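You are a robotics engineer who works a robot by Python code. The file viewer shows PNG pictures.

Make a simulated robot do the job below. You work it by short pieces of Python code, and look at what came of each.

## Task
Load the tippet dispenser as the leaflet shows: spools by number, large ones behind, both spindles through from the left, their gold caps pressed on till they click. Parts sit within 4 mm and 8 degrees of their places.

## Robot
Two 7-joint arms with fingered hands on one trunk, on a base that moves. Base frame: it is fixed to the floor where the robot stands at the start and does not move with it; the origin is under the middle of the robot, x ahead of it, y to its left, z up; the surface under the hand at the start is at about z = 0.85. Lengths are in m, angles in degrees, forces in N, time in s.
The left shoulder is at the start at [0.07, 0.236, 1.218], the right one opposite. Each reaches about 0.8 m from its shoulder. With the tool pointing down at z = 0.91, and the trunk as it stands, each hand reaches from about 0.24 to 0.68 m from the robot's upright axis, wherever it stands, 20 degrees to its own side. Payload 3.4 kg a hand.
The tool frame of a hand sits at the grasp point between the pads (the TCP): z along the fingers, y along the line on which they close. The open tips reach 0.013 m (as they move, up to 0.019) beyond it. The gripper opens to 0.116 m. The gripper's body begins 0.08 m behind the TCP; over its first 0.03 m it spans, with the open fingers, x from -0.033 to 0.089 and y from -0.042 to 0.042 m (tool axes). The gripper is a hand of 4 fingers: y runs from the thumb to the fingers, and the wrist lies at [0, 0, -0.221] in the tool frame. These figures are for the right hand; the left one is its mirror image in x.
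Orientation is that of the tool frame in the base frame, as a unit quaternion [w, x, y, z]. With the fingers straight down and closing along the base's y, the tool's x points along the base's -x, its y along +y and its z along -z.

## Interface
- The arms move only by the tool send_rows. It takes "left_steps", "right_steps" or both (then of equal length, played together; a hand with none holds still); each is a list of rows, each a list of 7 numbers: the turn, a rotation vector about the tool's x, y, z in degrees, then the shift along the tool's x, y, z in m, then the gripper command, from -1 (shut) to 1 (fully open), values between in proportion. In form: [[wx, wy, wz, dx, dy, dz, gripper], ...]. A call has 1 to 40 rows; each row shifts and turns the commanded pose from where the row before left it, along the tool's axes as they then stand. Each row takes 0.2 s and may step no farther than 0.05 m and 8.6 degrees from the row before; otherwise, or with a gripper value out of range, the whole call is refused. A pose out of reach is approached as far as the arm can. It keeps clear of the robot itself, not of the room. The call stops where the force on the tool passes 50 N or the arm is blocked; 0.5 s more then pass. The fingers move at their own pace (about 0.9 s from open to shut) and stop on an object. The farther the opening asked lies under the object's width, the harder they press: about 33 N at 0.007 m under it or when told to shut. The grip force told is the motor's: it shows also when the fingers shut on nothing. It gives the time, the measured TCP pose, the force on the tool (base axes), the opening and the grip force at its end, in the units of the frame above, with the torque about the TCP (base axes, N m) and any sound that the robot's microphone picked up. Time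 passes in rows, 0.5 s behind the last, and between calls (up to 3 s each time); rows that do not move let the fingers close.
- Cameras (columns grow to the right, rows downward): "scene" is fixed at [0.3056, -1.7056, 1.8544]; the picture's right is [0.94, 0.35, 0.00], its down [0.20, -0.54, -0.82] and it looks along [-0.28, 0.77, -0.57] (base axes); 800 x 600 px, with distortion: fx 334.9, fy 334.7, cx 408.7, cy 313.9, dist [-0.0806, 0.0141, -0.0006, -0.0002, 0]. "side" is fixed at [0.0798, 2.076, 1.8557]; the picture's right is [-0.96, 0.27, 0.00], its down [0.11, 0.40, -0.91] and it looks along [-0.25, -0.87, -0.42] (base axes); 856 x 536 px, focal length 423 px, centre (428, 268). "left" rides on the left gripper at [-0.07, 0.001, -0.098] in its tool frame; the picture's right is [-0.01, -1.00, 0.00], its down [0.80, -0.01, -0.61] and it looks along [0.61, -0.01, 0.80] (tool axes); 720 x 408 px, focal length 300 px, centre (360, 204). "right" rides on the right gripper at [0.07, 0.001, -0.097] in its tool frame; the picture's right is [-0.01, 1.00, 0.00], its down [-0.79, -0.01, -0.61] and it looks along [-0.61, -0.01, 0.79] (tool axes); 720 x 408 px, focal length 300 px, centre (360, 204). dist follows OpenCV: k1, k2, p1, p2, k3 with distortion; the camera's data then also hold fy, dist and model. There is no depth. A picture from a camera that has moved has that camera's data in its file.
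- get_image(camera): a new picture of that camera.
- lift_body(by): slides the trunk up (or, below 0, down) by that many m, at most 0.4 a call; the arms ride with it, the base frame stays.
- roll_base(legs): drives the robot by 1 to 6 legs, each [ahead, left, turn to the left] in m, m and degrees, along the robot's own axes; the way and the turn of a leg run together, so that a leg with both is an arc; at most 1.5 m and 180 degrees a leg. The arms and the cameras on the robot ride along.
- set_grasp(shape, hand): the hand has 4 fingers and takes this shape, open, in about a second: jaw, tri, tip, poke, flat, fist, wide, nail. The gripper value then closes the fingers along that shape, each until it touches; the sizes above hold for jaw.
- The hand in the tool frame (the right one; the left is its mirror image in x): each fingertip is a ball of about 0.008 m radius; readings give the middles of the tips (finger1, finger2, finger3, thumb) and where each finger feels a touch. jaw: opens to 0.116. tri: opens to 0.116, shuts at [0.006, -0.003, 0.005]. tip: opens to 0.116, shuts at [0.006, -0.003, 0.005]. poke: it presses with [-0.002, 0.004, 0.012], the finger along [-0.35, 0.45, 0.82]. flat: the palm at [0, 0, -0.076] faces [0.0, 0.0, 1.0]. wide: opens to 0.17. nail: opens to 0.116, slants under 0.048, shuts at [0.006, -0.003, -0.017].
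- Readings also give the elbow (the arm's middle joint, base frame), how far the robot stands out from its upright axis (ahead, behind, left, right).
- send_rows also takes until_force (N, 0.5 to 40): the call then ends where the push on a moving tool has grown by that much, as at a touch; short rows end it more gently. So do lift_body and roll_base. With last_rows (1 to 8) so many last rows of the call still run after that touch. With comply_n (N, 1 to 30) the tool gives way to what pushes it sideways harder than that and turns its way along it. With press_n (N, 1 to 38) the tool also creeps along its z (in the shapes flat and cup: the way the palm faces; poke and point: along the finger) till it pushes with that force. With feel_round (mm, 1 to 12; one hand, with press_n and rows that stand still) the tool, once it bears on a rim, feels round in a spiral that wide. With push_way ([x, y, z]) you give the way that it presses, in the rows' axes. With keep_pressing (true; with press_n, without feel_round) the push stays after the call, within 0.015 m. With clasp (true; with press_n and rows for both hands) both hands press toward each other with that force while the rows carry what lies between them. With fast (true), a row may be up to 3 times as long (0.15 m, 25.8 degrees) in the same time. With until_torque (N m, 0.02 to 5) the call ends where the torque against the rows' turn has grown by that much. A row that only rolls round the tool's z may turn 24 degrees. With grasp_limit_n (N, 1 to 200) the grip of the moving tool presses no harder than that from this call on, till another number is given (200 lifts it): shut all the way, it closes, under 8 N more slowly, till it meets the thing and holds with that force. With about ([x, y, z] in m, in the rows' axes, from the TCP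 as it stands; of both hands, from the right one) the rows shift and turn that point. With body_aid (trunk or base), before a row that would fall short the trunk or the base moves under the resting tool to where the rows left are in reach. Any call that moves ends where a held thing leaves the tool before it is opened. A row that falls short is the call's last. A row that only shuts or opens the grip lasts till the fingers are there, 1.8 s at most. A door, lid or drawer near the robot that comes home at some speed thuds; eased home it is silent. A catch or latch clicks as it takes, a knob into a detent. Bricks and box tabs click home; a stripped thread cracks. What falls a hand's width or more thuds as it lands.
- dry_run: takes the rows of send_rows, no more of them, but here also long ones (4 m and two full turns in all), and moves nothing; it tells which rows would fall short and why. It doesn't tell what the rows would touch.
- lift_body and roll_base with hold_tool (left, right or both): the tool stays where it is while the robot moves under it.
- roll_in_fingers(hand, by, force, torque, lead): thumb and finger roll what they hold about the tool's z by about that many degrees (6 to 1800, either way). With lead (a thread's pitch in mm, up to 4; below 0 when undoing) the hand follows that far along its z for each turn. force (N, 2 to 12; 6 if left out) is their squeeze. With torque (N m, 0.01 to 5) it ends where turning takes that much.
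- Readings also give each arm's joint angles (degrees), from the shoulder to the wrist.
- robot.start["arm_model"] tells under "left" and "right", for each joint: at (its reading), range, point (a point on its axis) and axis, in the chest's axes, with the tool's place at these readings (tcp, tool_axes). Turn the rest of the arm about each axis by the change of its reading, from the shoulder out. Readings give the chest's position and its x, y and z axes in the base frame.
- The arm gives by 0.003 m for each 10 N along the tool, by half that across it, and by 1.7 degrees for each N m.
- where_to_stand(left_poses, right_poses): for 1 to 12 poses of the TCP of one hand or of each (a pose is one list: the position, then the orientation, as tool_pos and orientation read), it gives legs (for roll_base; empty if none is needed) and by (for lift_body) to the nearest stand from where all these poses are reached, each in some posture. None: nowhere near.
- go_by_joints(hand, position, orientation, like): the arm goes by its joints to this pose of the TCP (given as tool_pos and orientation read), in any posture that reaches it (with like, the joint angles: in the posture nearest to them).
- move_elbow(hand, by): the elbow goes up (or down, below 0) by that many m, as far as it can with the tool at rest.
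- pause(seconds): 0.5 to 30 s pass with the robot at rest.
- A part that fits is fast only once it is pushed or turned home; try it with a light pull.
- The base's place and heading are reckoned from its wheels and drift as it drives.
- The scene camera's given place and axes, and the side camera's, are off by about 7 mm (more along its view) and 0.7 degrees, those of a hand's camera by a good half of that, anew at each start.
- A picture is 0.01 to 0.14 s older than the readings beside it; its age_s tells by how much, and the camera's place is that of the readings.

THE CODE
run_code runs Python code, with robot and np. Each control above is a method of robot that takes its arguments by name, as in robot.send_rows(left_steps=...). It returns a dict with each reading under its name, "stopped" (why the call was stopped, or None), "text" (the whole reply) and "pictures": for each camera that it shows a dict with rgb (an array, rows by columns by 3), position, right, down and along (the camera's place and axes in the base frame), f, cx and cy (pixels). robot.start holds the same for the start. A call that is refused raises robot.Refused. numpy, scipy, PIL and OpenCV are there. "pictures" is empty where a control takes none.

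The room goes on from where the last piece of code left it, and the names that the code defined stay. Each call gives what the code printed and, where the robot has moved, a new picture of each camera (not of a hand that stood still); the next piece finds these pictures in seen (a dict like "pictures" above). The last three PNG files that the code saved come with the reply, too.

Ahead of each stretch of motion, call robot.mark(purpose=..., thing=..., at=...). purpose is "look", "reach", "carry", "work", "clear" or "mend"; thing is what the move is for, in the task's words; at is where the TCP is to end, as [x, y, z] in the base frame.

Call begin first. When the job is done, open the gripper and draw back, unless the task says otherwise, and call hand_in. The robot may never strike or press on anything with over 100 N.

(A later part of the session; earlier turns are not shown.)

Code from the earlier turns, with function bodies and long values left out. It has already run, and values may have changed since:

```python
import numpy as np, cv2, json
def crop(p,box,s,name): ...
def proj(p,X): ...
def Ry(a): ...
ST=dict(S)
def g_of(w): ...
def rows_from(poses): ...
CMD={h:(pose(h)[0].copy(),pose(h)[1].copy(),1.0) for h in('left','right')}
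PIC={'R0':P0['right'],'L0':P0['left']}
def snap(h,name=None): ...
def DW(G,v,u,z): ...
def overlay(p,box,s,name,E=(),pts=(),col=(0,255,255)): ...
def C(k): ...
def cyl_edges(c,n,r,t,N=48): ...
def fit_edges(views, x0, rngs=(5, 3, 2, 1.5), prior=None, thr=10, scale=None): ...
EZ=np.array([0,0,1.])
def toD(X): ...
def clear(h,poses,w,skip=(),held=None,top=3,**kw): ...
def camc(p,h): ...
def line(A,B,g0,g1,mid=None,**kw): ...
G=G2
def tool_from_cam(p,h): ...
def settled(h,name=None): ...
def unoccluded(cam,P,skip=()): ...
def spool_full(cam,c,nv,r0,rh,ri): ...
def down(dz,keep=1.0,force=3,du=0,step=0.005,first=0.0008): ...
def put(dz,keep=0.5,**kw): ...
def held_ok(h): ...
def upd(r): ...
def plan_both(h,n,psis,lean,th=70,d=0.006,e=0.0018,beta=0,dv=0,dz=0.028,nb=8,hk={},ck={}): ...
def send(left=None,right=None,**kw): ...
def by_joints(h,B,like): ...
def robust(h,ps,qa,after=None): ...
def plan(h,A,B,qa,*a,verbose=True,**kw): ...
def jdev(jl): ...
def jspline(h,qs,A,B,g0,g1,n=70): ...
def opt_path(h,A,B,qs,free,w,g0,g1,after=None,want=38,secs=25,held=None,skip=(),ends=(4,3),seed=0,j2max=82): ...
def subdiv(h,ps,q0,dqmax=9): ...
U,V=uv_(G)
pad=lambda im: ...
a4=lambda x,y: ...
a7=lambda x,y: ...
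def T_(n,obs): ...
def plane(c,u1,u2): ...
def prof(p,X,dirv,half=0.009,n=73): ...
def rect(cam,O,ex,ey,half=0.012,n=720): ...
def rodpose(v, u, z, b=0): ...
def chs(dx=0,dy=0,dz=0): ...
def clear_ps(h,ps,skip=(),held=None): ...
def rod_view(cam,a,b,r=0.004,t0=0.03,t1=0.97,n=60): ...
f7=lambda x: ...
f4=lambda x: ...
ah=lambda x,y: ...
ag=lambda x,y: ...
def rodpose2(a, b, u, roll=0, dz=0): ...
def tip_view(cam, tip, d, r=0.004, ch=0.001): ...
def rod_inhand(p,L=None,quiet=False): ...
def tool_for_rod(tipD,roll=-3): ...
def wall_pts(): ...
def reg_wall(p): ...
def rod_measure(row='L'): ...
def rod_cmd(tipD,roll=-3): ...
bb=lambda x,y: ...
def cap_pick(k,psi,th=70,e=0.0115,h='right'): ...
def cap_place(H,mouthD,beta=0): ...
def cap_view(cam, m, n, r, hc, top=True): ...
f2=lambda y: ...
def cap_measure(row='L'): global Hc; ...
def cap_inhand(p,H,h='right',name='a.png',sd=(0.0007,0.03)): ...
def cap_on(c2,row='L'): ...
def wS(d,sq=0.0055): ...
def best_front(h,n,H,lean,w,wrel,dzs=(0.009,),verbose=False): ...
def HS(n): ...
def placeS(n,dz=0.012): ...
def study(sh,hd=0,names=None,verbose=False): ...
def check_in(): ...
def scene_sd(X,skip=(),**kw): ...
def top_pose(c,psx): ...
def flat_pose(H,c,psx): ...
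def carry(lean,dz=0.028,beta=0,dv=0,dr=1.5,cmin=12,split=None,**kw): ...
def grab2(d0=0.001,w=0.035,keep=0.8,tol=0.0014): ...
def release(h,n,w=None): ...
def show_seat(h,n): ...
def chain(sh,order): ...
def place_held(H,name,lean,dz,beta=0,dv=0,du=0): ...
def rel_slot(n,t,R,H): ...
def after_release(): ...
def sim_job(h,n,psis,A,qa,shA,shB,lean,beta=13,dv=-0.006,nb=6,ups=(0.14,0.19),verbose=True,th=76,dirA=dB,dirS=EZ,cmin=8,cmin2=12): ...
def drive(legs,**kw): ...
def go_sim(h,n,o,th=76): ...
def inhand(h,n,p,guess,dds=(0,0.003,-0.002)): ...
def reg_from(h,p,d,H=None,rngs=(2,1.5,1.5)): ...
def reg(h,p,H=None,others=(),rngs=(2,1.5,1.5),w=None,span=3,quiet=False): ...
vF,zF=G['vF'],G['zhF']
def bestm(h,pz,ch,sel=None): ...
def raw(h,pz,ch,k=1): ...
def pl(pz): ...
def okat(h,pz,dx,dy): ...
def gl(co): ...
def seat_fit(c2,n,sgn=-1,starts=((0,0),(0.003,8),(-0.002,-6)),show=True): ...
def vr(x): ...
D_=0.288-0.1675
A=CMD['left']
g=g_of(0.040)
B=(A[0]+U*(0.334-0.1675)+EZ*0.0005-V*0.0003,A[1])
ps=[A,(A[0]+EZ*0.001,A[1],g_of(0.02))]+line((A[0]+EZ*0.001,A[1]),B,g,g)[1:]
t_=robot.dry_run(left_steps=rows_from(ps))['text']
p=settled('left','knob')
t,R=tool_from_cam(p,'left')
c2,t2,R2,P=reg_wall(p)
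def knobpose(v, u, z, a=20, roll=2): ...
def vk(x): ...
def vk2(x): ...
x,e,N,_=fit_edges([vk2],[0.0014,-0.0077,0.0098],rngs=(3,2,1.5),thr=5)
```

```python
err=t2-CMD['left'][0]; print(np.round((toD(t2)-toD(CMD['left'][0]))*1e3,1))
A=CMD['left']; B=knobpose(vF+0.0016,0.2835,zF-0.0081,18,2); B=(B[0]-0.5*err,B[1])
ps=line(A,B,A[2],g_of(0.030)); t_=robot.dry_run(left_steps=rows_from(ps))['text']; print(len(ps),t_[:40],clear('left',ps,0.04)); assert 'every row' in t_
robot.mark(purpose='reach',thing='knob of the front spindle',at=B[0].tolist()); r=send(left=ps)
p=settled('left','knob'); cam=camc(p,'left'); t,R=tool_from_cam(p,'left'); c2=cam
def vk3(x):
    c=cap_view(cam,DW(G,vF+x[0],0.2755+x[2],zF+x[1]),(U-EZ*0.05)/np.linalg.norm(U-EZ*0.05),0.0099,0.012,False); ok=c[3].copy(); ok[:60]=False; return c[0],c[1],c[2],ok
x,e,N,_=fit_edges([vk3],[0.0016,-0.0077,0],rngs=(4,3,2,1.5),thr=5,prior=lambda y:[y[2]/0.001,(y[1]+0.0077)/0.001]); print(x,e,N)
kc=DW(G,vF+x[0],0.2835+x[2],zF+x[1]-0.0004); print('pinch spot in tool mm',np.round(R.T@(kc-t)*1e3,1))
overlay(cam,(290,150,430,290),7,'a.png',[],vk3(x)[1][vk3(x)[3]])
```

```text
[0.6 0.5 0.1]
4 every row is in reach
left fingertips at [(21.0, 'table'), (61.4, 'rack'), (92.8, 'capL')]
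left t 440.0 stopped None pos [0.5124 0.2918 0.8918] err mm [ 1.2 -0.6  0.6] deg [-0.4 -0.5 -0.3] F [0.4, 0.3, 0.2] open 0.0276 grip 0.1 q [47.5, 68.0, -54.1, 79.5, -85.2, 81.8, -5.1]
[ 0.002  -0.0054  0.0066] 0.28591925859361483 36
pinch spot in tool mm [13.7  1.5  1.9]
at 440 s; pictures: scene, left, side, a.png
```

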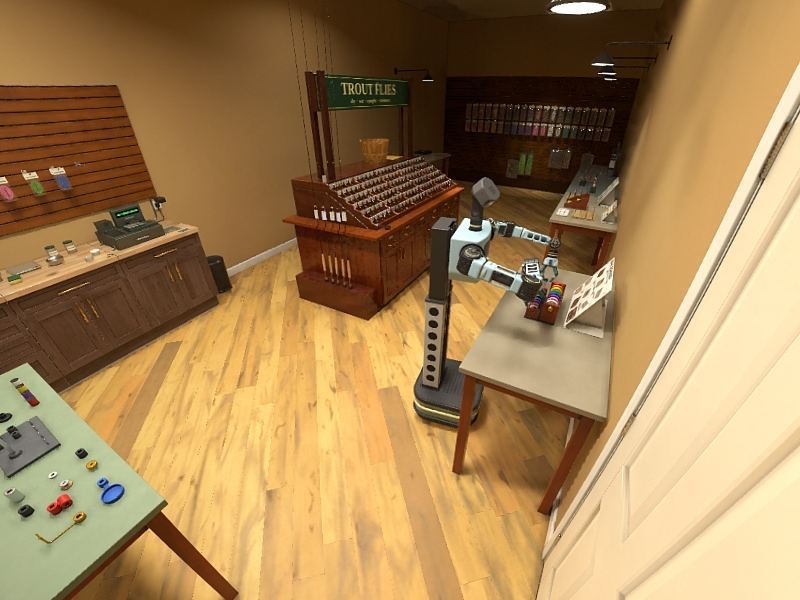

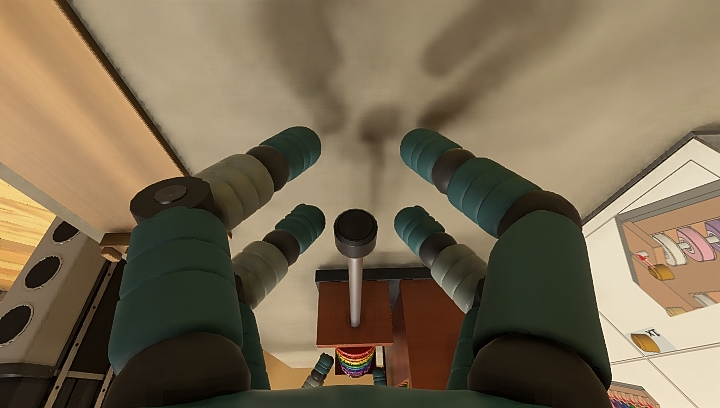

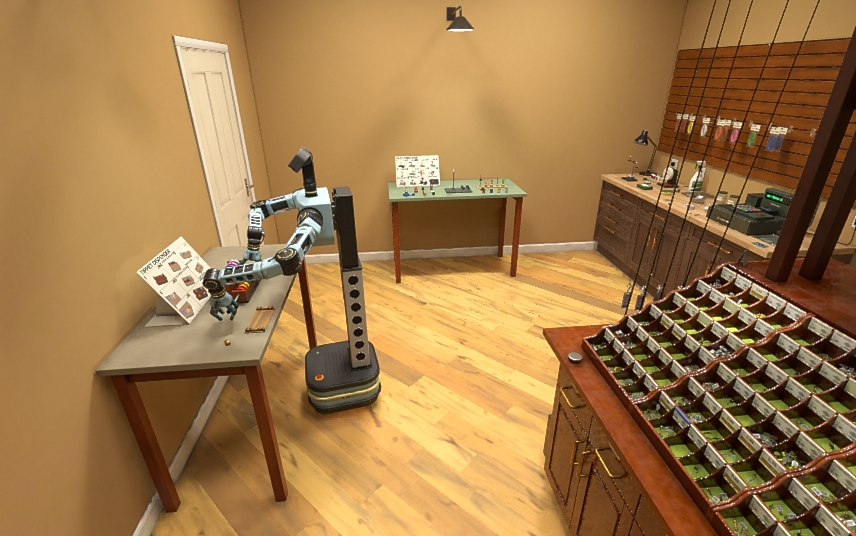

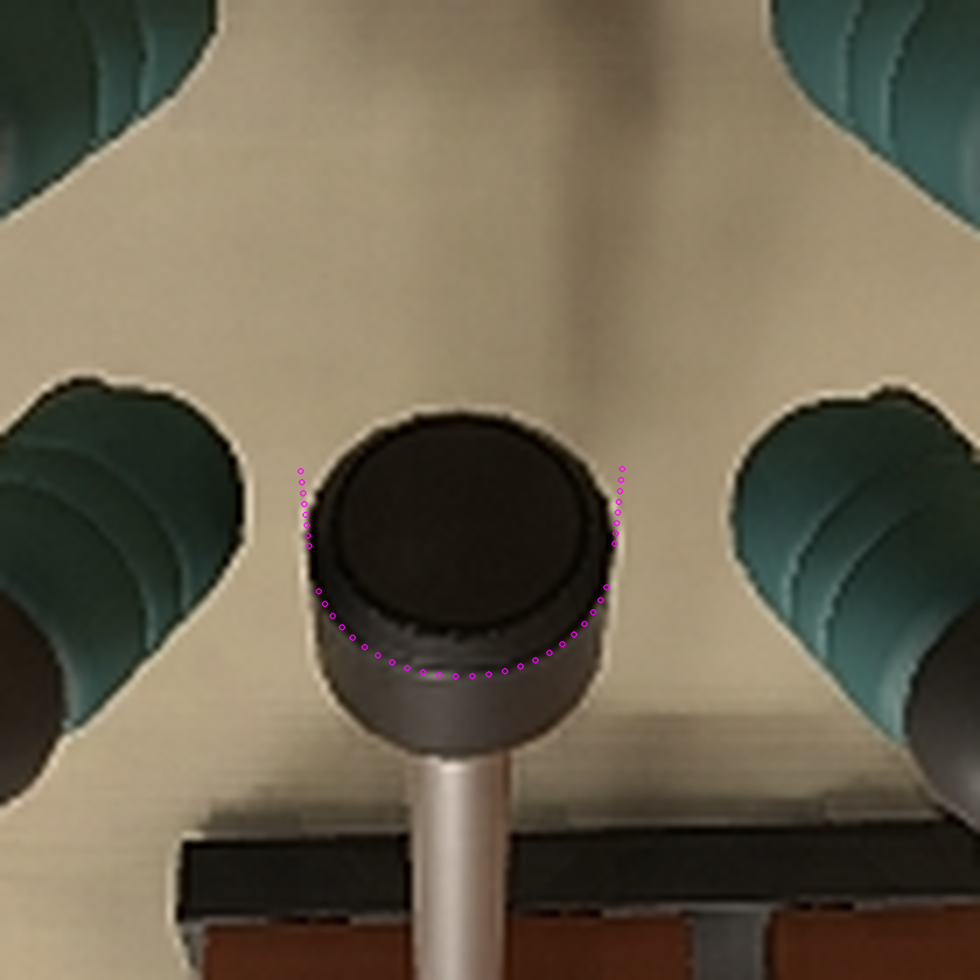

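```python
cprev=t2+R2@(R.T@(cam['position']-t)); k0=DW(G,vF+0.0016,0.2755,zF-0.0077); ray=(cprev-k0)/np.linalg.norm(cprev-k0)
cw,tw,Rw,Pw=reg_wall(p)
def vk4(x):
    m=k0+ray*x[0]+V*x[1]; n=m-DW(G,vF,0.126,zF); n/=np.linalg.norm(n)
    c=cap_view(cw,m,n,x[2],x[3],True); ok=c[3].copy(); return c[0],c[1],c[2],ok
for s0 in (0.004,0.008,0.012):
    x,e,N,_=fit_edges([vk4],[s0,0,0.0095,0.012],rngs=(4,3,2,1.5),thr=4,prior=lambda y:[y[1]/0.001,(y[2]-0.0096)/0.0005,(y[3]-0.012)/0.001]); m=k0+ray*x[0]+V*x[1]; print(x,round(e,2),N,np.round((toD(m)-[vF,0,zF])*1e3,1))
x,e,N,_=fit_edges([vk4],[0.008,0,0.0095,0.012],rngs=(4,3,2,1.5),thr=4,prior=lambda y:[y[1]/0.001,(y[2]-0.0096)/0.0005,(y[3]-0.012)/0.001]); m=k0+ray*x[0]+V*x[1]
n_=m-DW(G,vF,0.126,zF); n_/=np.linalg.norm(n_); kc=m+n_*0.008; print('pinch spot in tool mm',np.round(Rw.T@(kc-tw)*1e3,1))
overlay(cw,(290,190,430,380),6,'a.png',cyl_edges(DW(G,vF,G['Lo'],zF),U,0.0053,0),np.vstack([vk4(x)[1][vk4(x)[3]],Pw,rod_view(cw,DW(G,vF,0.126,zF),m,n=15)[1]]))
```

```text
reg shift [-0.4 -0.2 -0.8] [ 0.06  0.02 -0.01] 0.16/89
[0.0173 0.0002 0.0085 0.0161] 0.19 63 [  1.2 288.6   3.5]
[0.0173 0.0002 0.0085 0.0161] 0.19 63 [  1.2 288.6   3.5]
[0.0172 0.0002 0.0086 0.0107] 0.18 99 [  1.2 288.5   3.5]
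pinch spot in tool mm [10.5  1.4 -9.9]
at 440 s; pictures: a.png
```

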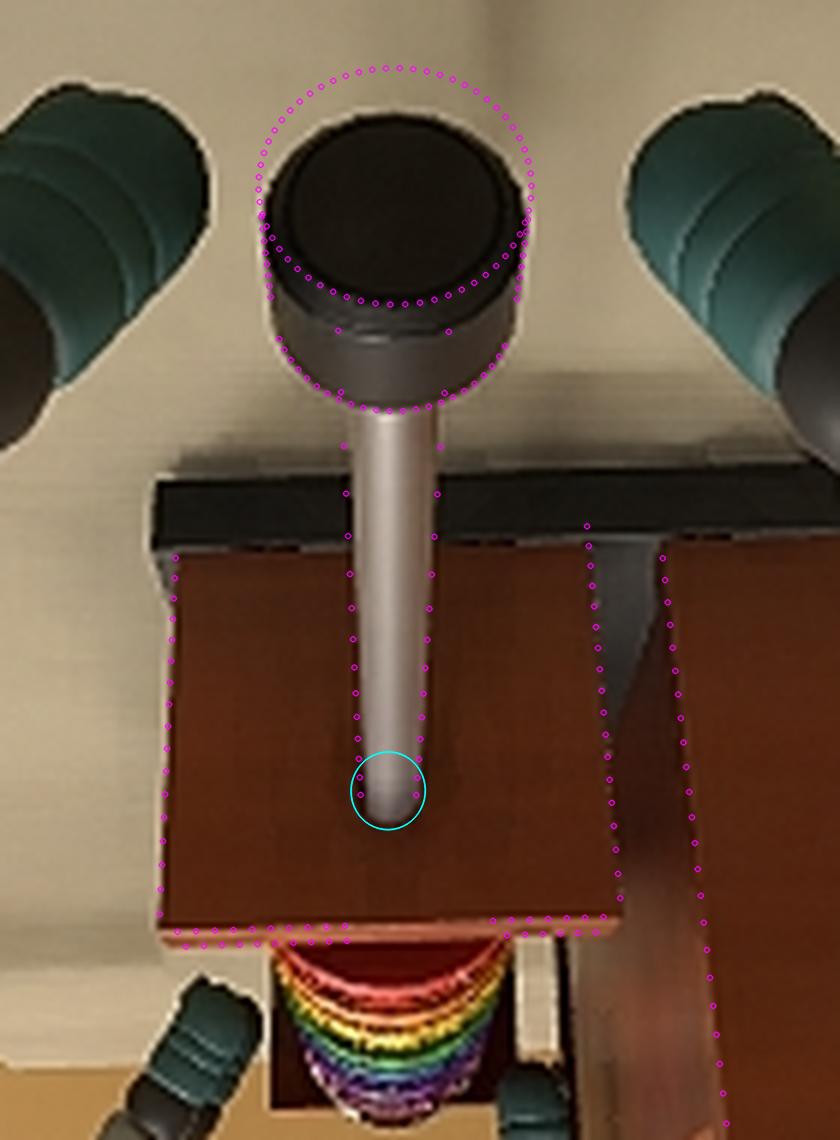

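```python
cp=dict(cam); cp['position']=cprev
for a_ in('right','down','along'): cp[a_]=R2@R.T@cam[a_]
def rayof(c,u,v):
    from scipy.optimize import least_squares
    f=lambda y: np.array(proj(c,c['position']+c['along']+y[0]*c['right']+y[1]*c['down'])).ravel()-[u,v]
    y=least_squares(f,[0,0]).x; return c['along']+y[0]*c['right']+y[1]*c['down']
r1=rayof(cp,362.5-0.5,249.4-0.5); r2=rayof(cw,356.1-0.5,224.9-0.5)
M=np.stack([r1,-r2],1); s=np.linalg.lstsq(M,cw['position']-cprev,rcond=None)[0]; X1=cprev+s[0]*r1; X2=cw['position']+s[1]*r2
print('angle',np.degrees(np.arccos(r1@r2/np.linalg.norm(r1)/np.linalg.norm(r2))),'depths',s,s[0]/s[1],np.round((toD(X1)-[vF,0,zF])*1e3,1),np.round((toD(X2)-[vF,0,zF])*1e3,1),'dia',37.3*s[0]/300,43.7*s[1]/300)
for u_ in (0.280,0.285,0.289,0.295,0.30):
    o_=[]
    for c_,r_,w_ in((cp,r1,37.3),(cw,r2,43.7)):
        k=(u_-toD(c_['position'])[1])/(r_@U); o_.append((np.round((toD(c_['position']+k*r_)-[vF,0,zF])*1e3,1).tolist(),round(w_*k/300*1e3,1)))
    print(u_,o_)
print(toD(cprev),toD(cw['position']))
pr=snap('right'); crop(pr,(320,330,390,390),12,'b.png')
pp=PIC['knob2']; crop(pp,(290,150,430,290),7,'a.png')
```

```text
angle 13.382175799914785 depths [0.1406 0.1139] 1.2345903063439143 [  0.9 302.7   4.5] [  1.2 302.7   4.5] dia 0.01748732549820335 0.016594842551921514
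0.28 [([2.0, 280.0, -17.4], np.float64(21.4)), ([1.5, 280.0, -9.0], np.float64(20.4))]
0.285 [([1.7, 285.0, -12.6], np.float64(20.5)), ([1.4, 285.0, -6.0], np.float64(19.6))]
0.289 [([1.5, 289.0, -8.8], np.float64(19.8)), ([1.4, 289.0, -3.6], np.float64(18.9))]
0.295 [([1.3, 295.0, -3.0], np.float64(18.8)), ([1.3, 295.0, -0.1], np.float64(17.9))]
0.3 [([1.0, 300.0, 1.8], np.float64(18.0)), ([1.3, 300.0, 2.9], np.float64(17.1))]
[-0.0855  0.4051  1.0036] [-0.0816  0.401   0.9632]
at 440 s; pictures: b.png, a.png
```

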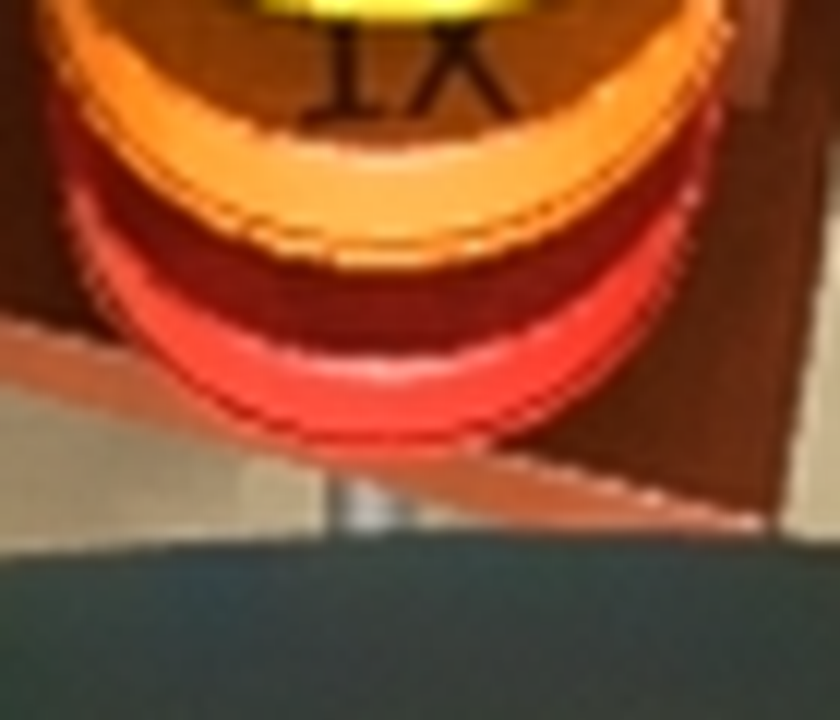

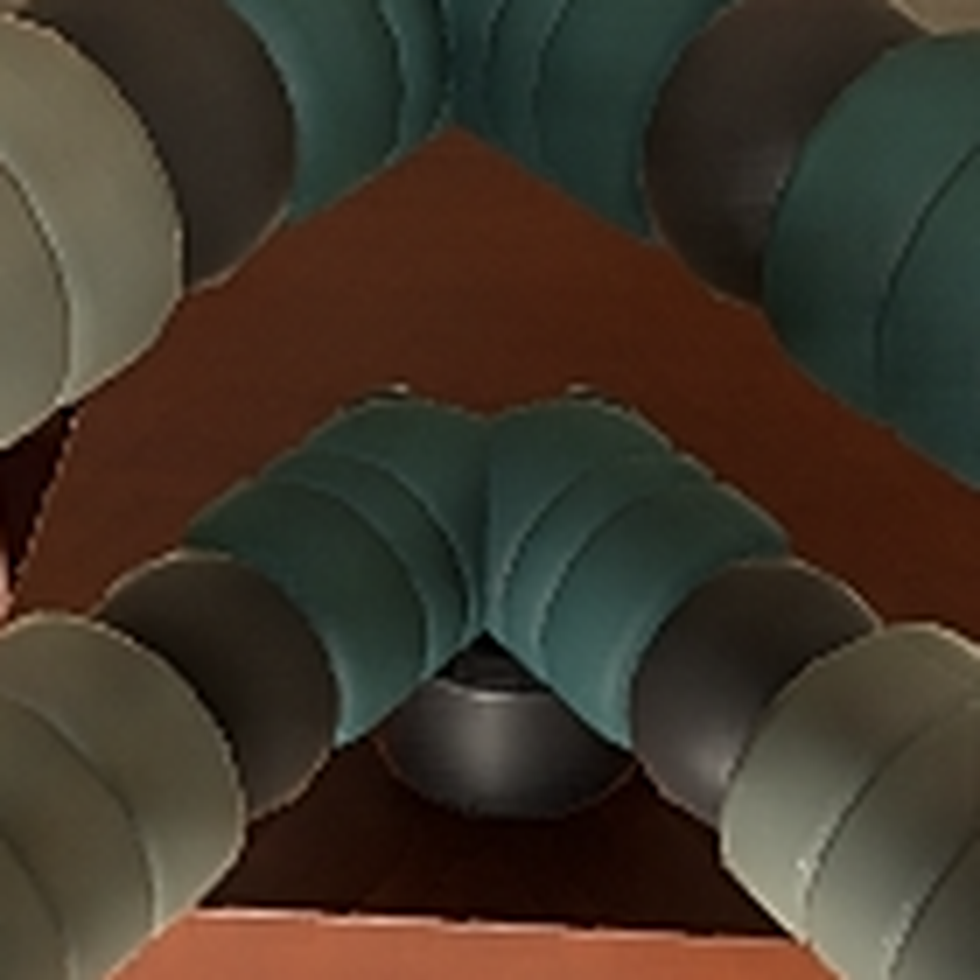

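```python
pr=settled('right','rw'); crop(pr,(270,100,470,385),4,'b.png')
c2r,t2r,R2r,Pvr=reg('right',pr)
for n in ('S5','S4','S3','S2','S1','S0'): seat_fit(c2r,n)
pp=PIC['rodin']; cq=camc(pp,'left')
def vq(x):
    c=cap_view(cq,DW(G,x[0],G['Lo']+x[1],G['zhR']+x[2]),U,x[3],x[4],True); uv=proj(cq,c[1]); return c[0],c[1],c[2],c[3]&(uv[:,0]>603)
x,e,N,_=fit_edges([vq],[0,0,0,0.0096,0.012],rngs=(5,3,2,1.5),thr=3,prior=lambda y:[y[0]/0.001,y[1]/0.001,y[2]/0.001]); print(x,e,N)
overlay(cq,(570,280,670,390),9,'a.png',[],vq(x)[1][vq(x)[3]])
```

```text
reg shift(v,u,z) mm [ 2.4  0.2 -0.5] turn [ 0.1  -0.05 -0.09] fit 0.14/83 of 85
S5 off (v,u,z) mm [0.5 0.3 0.6] lean(top to left) -2.4 yaw -0.0 fit 0.10/83
S4 off (v,u,z) mm [ 0.1 -0.7  0.2] lean(top to left) -2.7 yaw -1.2 fit 0.12/51
S3 off (v,u,z) mm [0.3 0.  1.1] lean(top to left) -2.7 yaw -0.7 fit 0.12/49
S2 off (v,u,z) mm [ 0.7  3.4 -1.3] lean(top to left) -3.0 yaw -1.6 fit 0.09/48
S1 off (v,u,z) mm [ 0.8  4.9 -0.7] lean(top to left) -5.1 yaw -1.3 fit 0.07/44
S0 off (v,u,z) mm [ 0.5 -1.2 -0.2] lean(top to left) 2.5 yaw -0.8 fit 0.11/37
[ 0.      0.0017 -0.001   0.0099  0.0113] 0.19884285365751533 44
at 440 s; pictures: b.png, a.png
```

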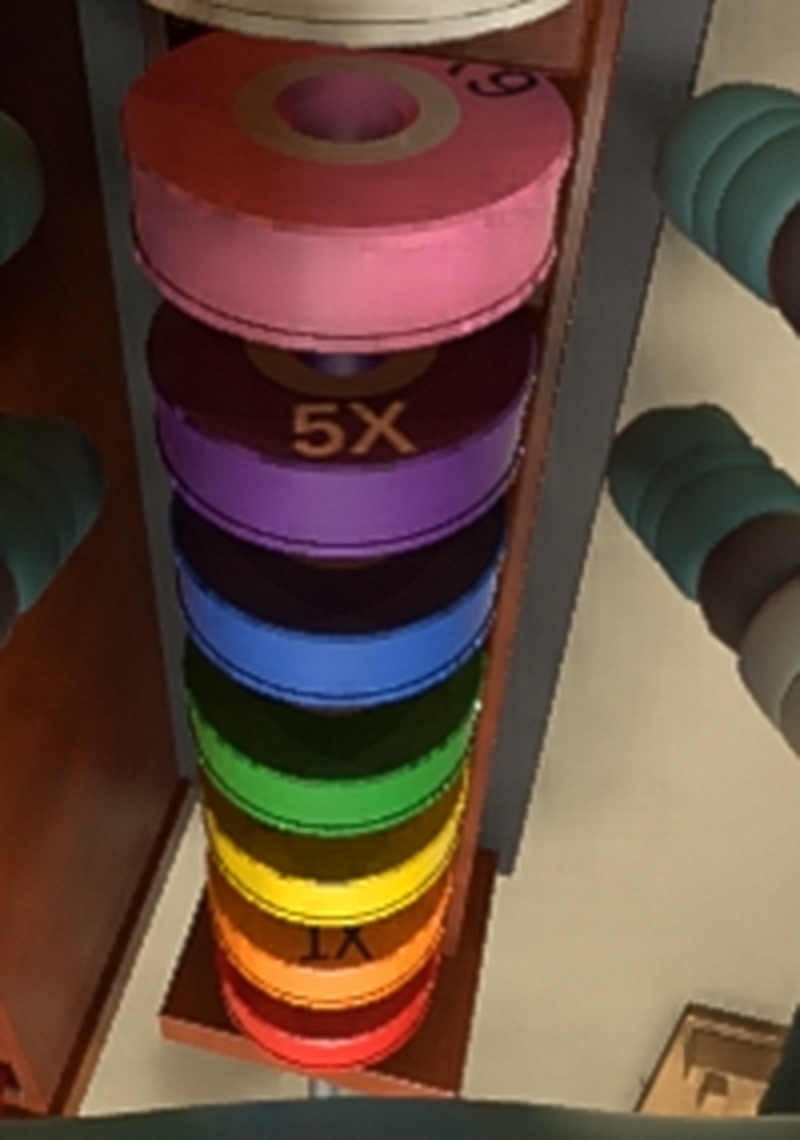

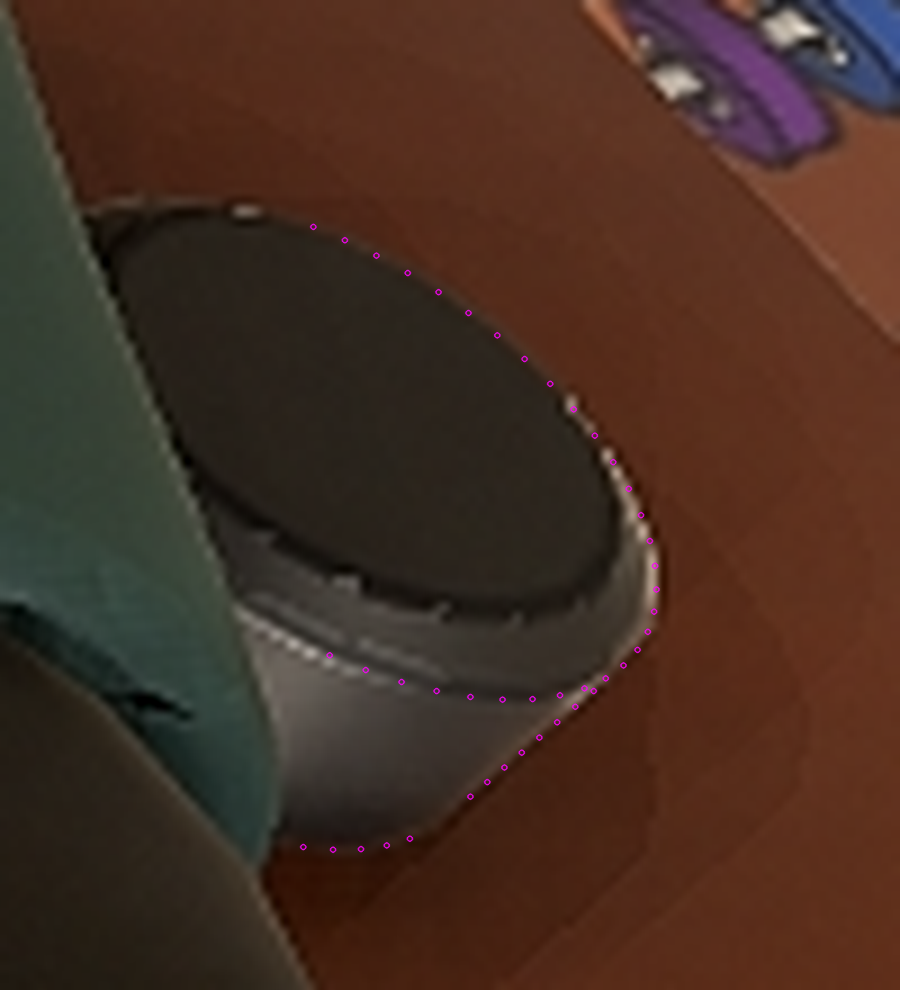

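```python
def knob_model(c,m,n):
    a=cap_view(c,m,n,0.0099,0.0113,True); ok=a[3].copy()
    rad=a[1][:60]-(m+n*0.0113); fac=((c['position']-a[1][:60])*rad).sum(1); ok[:60]=fac>-0.0004
    return a[0],a[1],a[2],ok
def knob_fit(c,x0,pr=0.004):
    def v(x):
        m=DW(G,vF+x[0],x[1],zF+x[2]); n=m-DW(G,vF,0.126,zF); return knob_model(c,m,n/np.linalg.norm(n))
    x,e,N,_=fit_edges([v],x0,rngs=(3,2,1.5,1.5),thr=3,prior=lambda y:(y-np.array(x0))/pr*0.1); print('knob front (v,u,z) mm',np.round(x*1e3,1),round(e,2),N); return x,v(x)
for x0 in ([0.0014,0.270,-0.006],[0.0014,0.2745,-0.0035],[0.0014,0.267,-0.008]): x,vv=knob_fit(cw,x0)
x,vv=knob_fit(cw,[0.0014,0.270,-0.006]); m=DW(G,vF+x[0],x[1],zF+x[2]); n_=m-DW(G,vF,0.126,zF); n_/=np.linalg.norm(n_); kc=m+n_*0.0075; print('pinch spot in tool mm',np.round(Rw.T@(kc-tw)*1e3,1))
overlay(cw,(320,195,395,270),12,'a.png',[],vv[1][vv[3]])
```

```text
knob front (v,u,z) mm [  1.4 272.4  -5. ] 0.18 78
knob front (v,u,z) mm [  1.4 272.4  -5. ] 0.18 78
knob front (v,u,z) mm [  1.4 272.4  -5. ] 0.18 78
knob front (v,u,z) mm [  1.4 272.4  -5. ] 0.18 78
pinch spot in tool mm [23.6  1.6  3.8]
at 440 s; pictures: a.png
```

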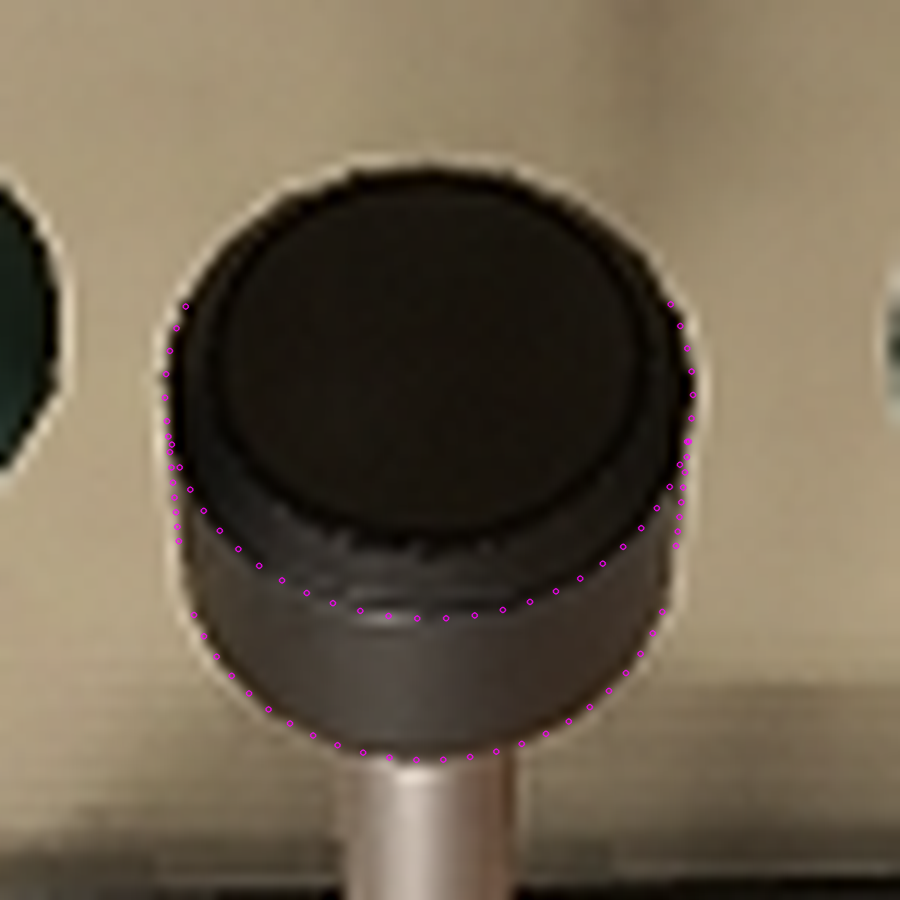

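```python
A=CMD['left']; P1=A[0]+A[1]@np.array([0.0040,0.0016,-0.0013]); print(np.round((toD(P1)-toD(A[0]))*1e3,1))
robot.mark(purpose='reach',thing='knob of the front spindle',at=P1.tolist())
r=send(left=[A,(P1,A[1],A[2]),(P1,A[1],g_of(0.023)),(P1,A[1],g_of(0.0105))]); print(ST['left_fingertips'])
p=settled('left','knob3'); cam=camc(p,'left'); t,R=tool_from_cam(p,'left'); cw,tw,Rw,Pw=reg_wall(p)
print('pinch at',np.round((toD(tw+Rw@[0.019,0,0.005])-[vF,0,zF])*1e3,1))
def knob_model(c,m,n):
    a=cap_view(c,m,n,0.0099,0.0113,True); ok=a[3].copy()
    rad=a[1][:60]-(m+n*0.0113); fac=((c['position']-a[1][:60])*rad).sum(1); ok[:60]=fac>-0.0004
    ok&=np.abs((a[1]-m)@V)<0.0088
    return a[0],a[1],a[2],ok
x,vv=knob_fit(cw,[0.0014,0.2724,-0.005],pr=0.0002); overlay(cw,(310,185,410,285),9,'a.png',[],vv[1][vv[3]]); crop(snap('right'),(270,100,470,385),3,'b.png')
```

```text
[-1.7 -3.4  2.4]
left t 443.2 stopped None pos [0.5101 0.289  0.8935] err mm [ 1.1 -0.3 -0.2] deg [-0.3 -0.3 -0.1] F [0.2, -0.1, 0.6] open 0.0141 grip 18.3 q [47.3, 68.6, -54.0, 80.8, -85.1, 81.6, -4.3]
   > left_touch: [-, [0.0177, 0.0097, 0.0048], [0.0183, -0.01, 0.0049], -]
[[-0.0188, 0.0026, 0.0006], [0.0189, 0.0148, 0.0036], [0.0193, -0.0152, 0.0038], [-0.0186, -0.0078, 0.0012]]
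reg shift [-0.4 -1.8 -0.1] [ 0.02  0.13 -0.01] 0.16/86
pinch at [  1.6 280.2  -5.8]
knob front (v,u,z) mm [  1.9 272.5  -4.9] 0.16 42
at 443 s; pictures: scene, left, side, a.png, b.png
```

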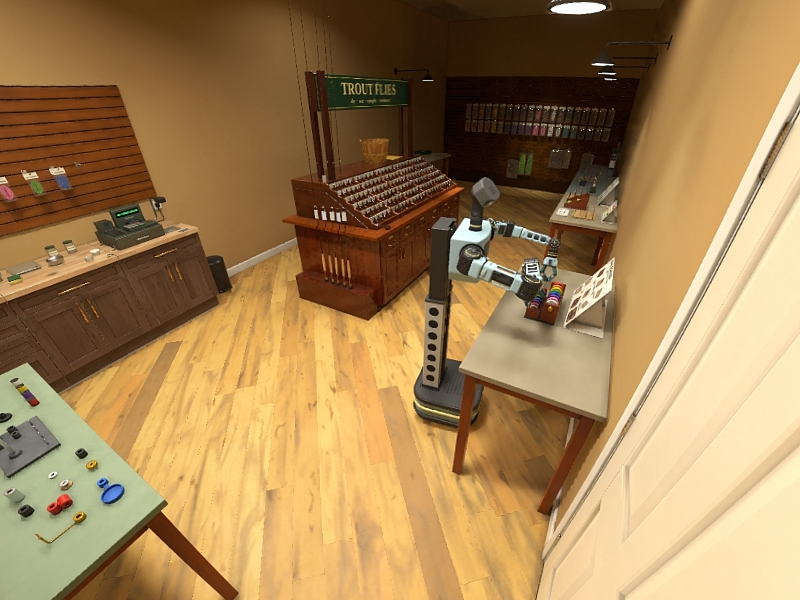

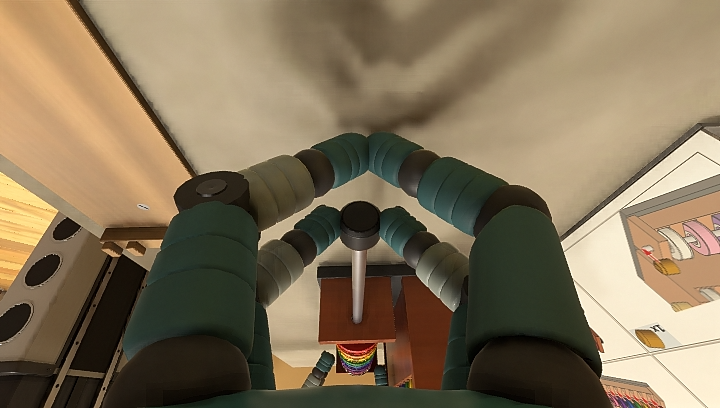

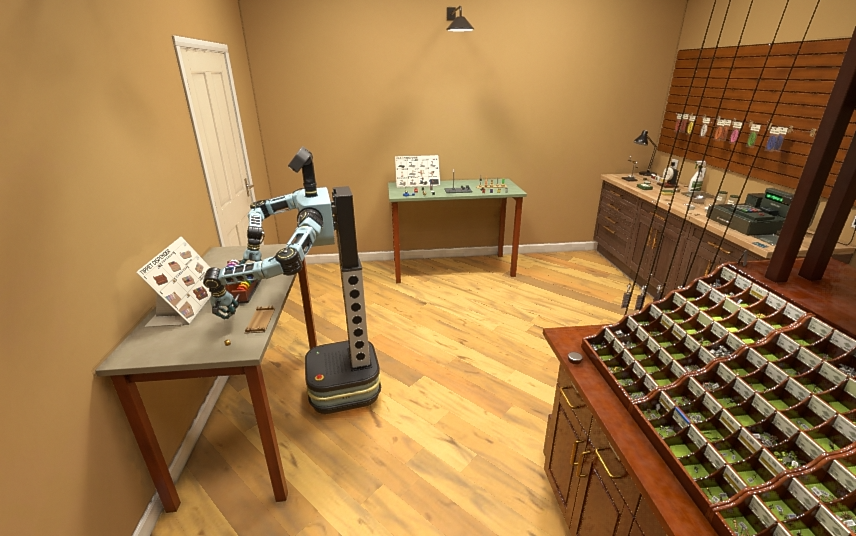

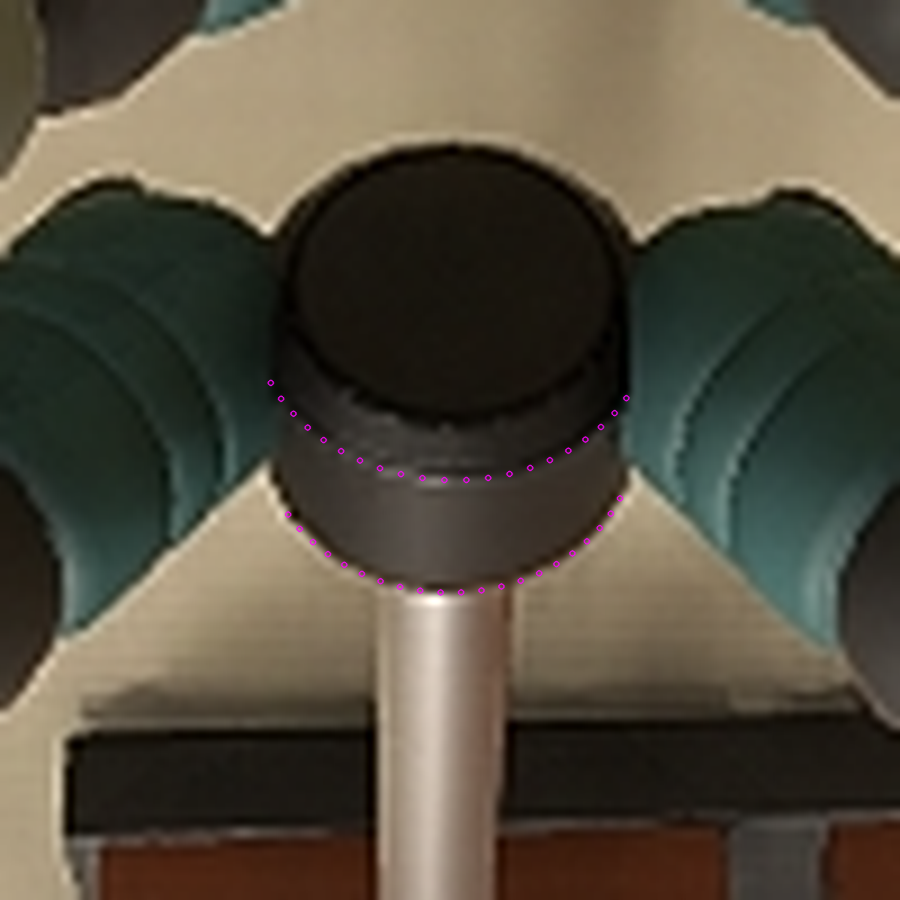

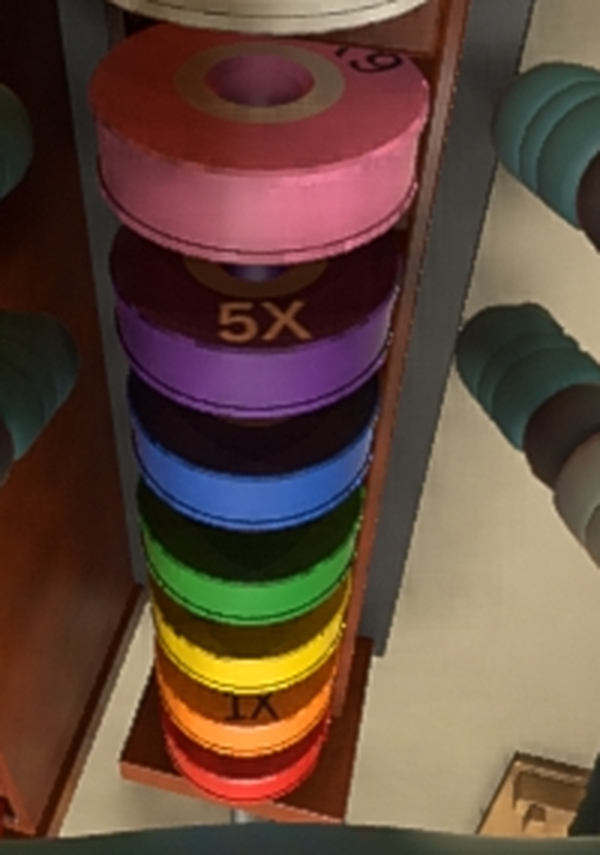

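```python
A=CMD['left']; P0=A[0]+EZ*0.0056-V*0.0014; D_=0.098; N=13
ps=[A,(P0,A[1],A[2])]+[(P0-U*D_*k/N+(EZ*0.0016+V*0.0005)*min(1,k/9),A[1],A[2]) for k in range(1,N+1)]
t_=robot.dry_run(left_steps=rows_from(ps))['text']; print(t_[:40],clear('left',ps[-1:],0.019)); assert 'every row' in t_
robot.mark(purpose='work',thing='front spindle',at=(P0-U*0.14).tolist()); r=send(left=ps,until_force=4)
p=settled('left','knob3'); cam=camc(p,'left'); t,R=tool_from_cam(p,'left'); cw,tw,Rw,Pw=reg_wall(p)
pp_=toD(tw+Rw@[0.019,0,0.005])-[vF,0,zF]; print('pinch at',np.round(pp_*1e3,1),ST['left_torque'])
x,vv=knob_fit(cw,[pp_[0],pp_[1]-0.0077,pp_[2]+0.0007],pr=0.0002); overlay(cw,(260,150,460,400),4,'a.png',cyl_edges(DW(G,vF,G['Lo'],zF),U,0.0053,0),np.vstack([vv[1][vv[3]],Pw])); crop(snap('right'),(270,10,470,385),3,'b.png')
```

```text
every row is in reach
left fingertips at [(31.0, 'table'), (41.9, 'endF'), (46.6, 'knobR')]
left t 447.9 stopped None pos [0.4929 0.1944 0.9   ] err mm [ 1.3  1.5 -0.9] deg [-0.2 -0.4 -0.2] F [0.3, 0.1, -1.0] open 0.0142 grip 18.6 q [46.0, 67.9, -55.1, 98.6, -89.1, 78.4, 13.8]
   > left_touch: [-, [0.0178, 0.0093, 0.0051], [0.0187, -0.0102, 0.0058], -]
reg shift [-0.8 -0.4  0.2] [0.02 0.04 0.  ] 0.21/39
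pinch at [ -0.7 184.1   0.7] [0.03, 0.01, 0.02]
knob front (v,u,z) mm [ -0.1 176.3   0.9] 0.45 41
at 448 s; pictures: scene, left, side, a.png, b.png
```

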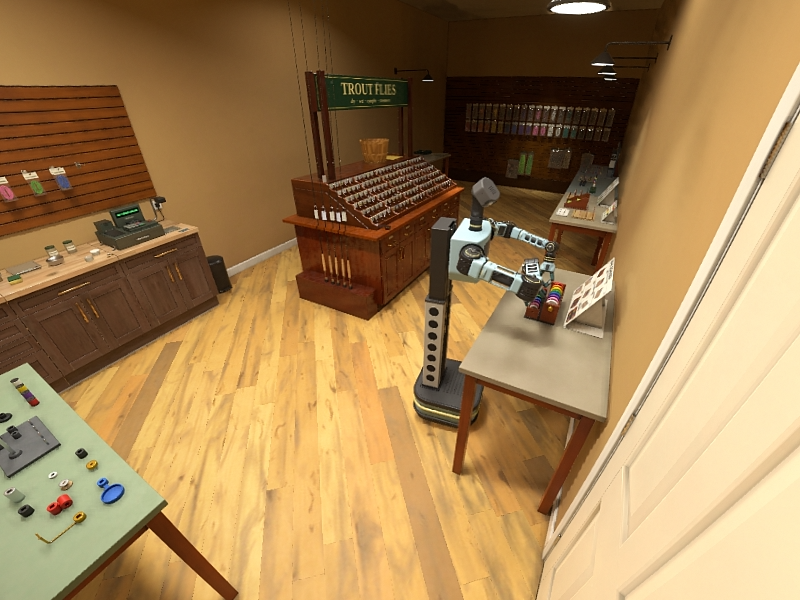

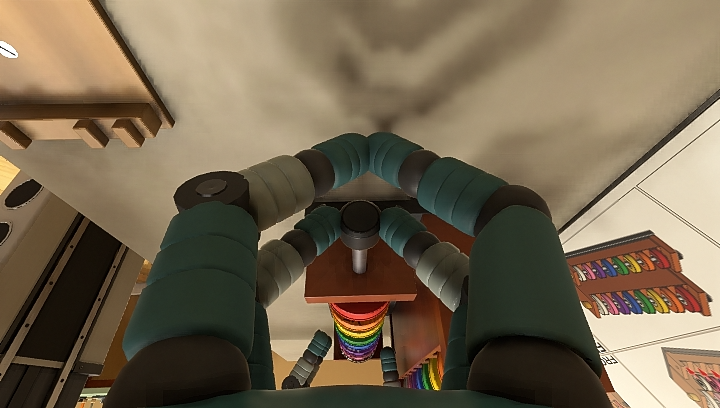

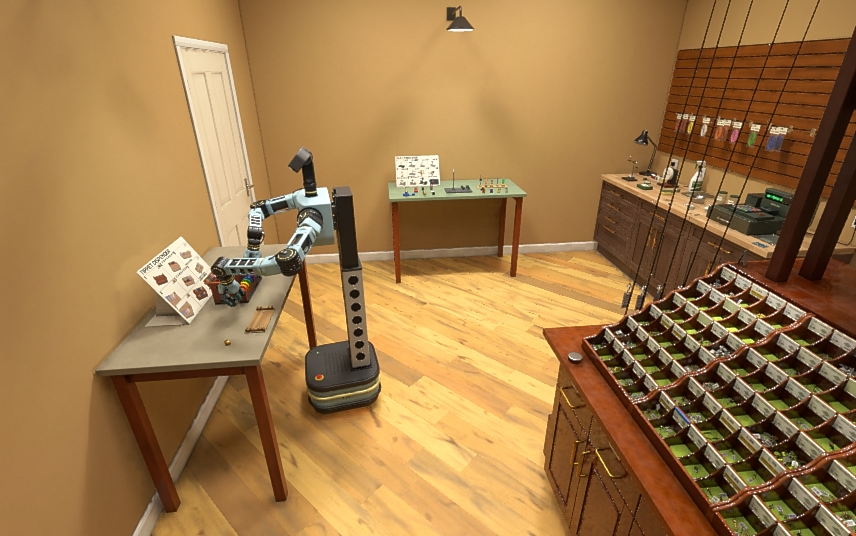

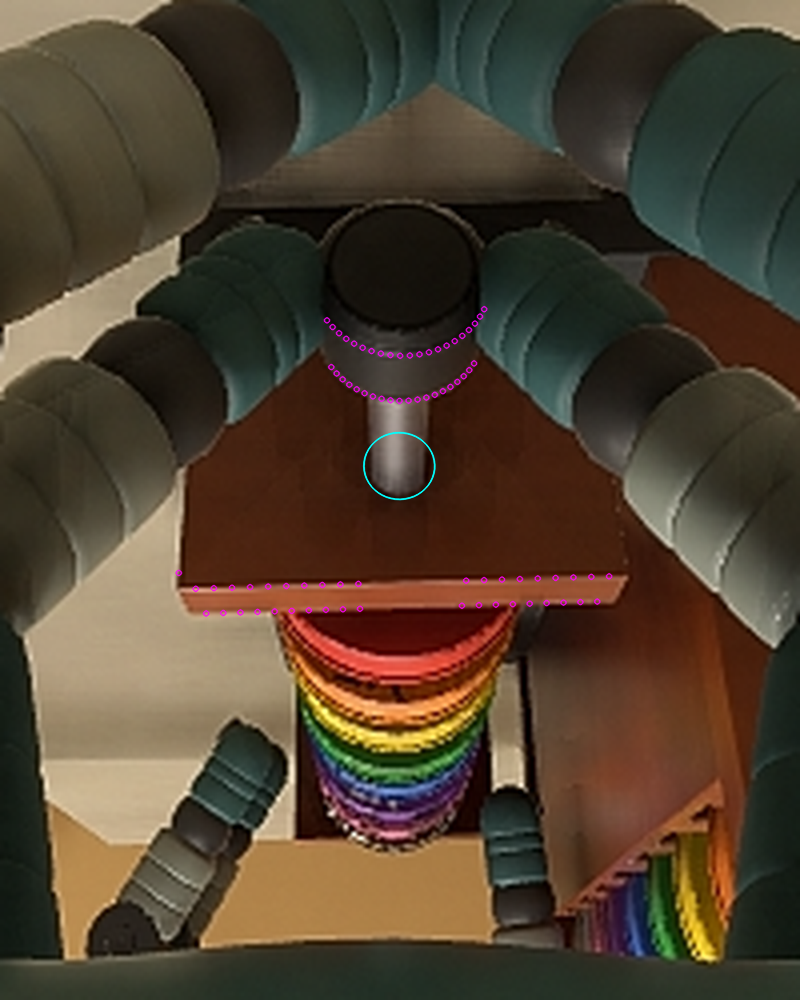

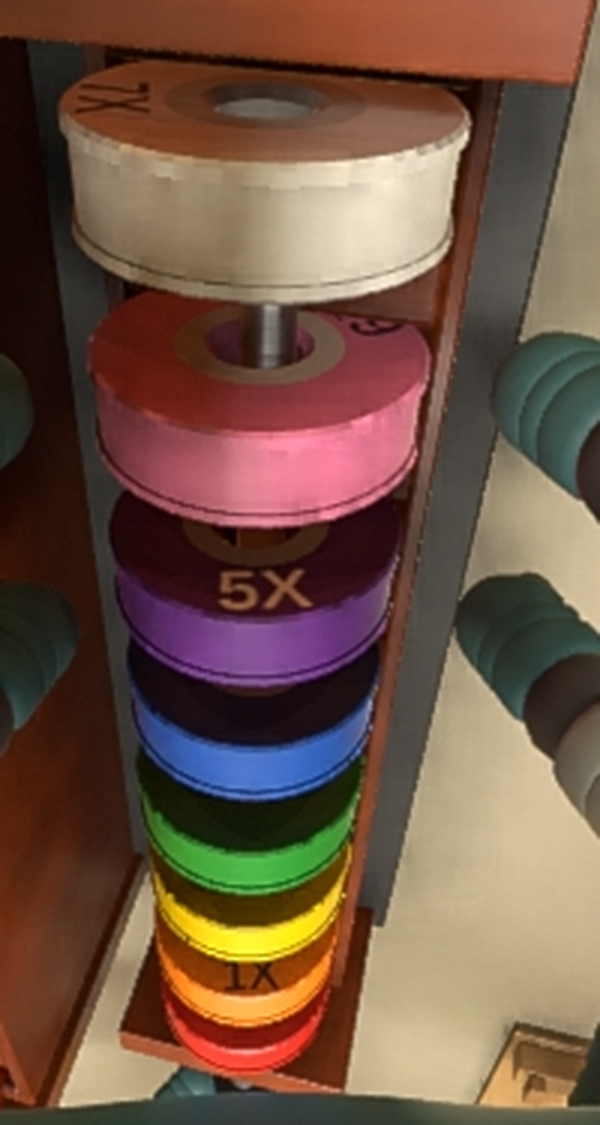

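```python
A=CMD['left']; ss=[0.006,0.012,0.017,0.021,0.025,0.029,0.034,0.039,0.042,0.0445]
ps=[A]+[(A[0]-U*s+(-EZ*0.0003-V*0.0002)*min(1,s/0.012),A[1],A[2]) for s in ss]
t_=robot.dry_run(left_steps=rows_from(ps))['text']; print(t_[:40],clear('left',ps[-1:],0.019)); assert 'every row' in t_
robot.mark(purpose='work',thing='front spindle',at=ps[-1][0].tolist()); r=send(left=ps,until_force=4)
p=settled('left','knob3'); cam=camc(p,'left'); t,R=tool_from_cam(p,'left'); cw,tw,Rw,Pw=reg_wall(p)
pp_=toD(tw+Rw@[0.019,0,0.005])-[vF,0,zF]; print('pinch at',np.round(pp_*1e3,1),ST['left_torque'])
overlay(cw,(260,150,460,400),4,'a.png',cyl_edges(DW(G,vF,G['Lo'],zF),U,0.0099,0),Pw); crop(snap('right'),(250,0,490,300),3.5,'b.png')
```

```text
every row is in reach
left fingertips at [(-2.6, 'endF'), (7.6, 'endR'), (12.1, 'front')]
left t 450.9 stopped stopped in row 10 (left hand): the force on the tool changed by as much as was asked; the commanded pose now lies on the row's line, as far along as the tool got pos [0.4857 0.1509 0.9005] err mm [ 1.7  1.9 -0.1] deg [-0.2 -0.4 -0.1] F [1.3, 3.3, -2.0] open 0.0142 grip 18.2 q [46.2, 64.9, -56.2, 103.8, -92.6, 78.0, 21.9]
   > left_touch: [-, [0.0178, 0.01, 0.0049], [0.018, -0.0097, 0.0044], -]
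reg shift [ 0.  -0.  -0.3] [ 0.01 -0.   -0.  ] 0.14/11
pinch at [  0.  139.6   0.1] [0.05, -0.02, 0.02]
at 451 s; pictures: scene, left, side, a.png, b.png
```

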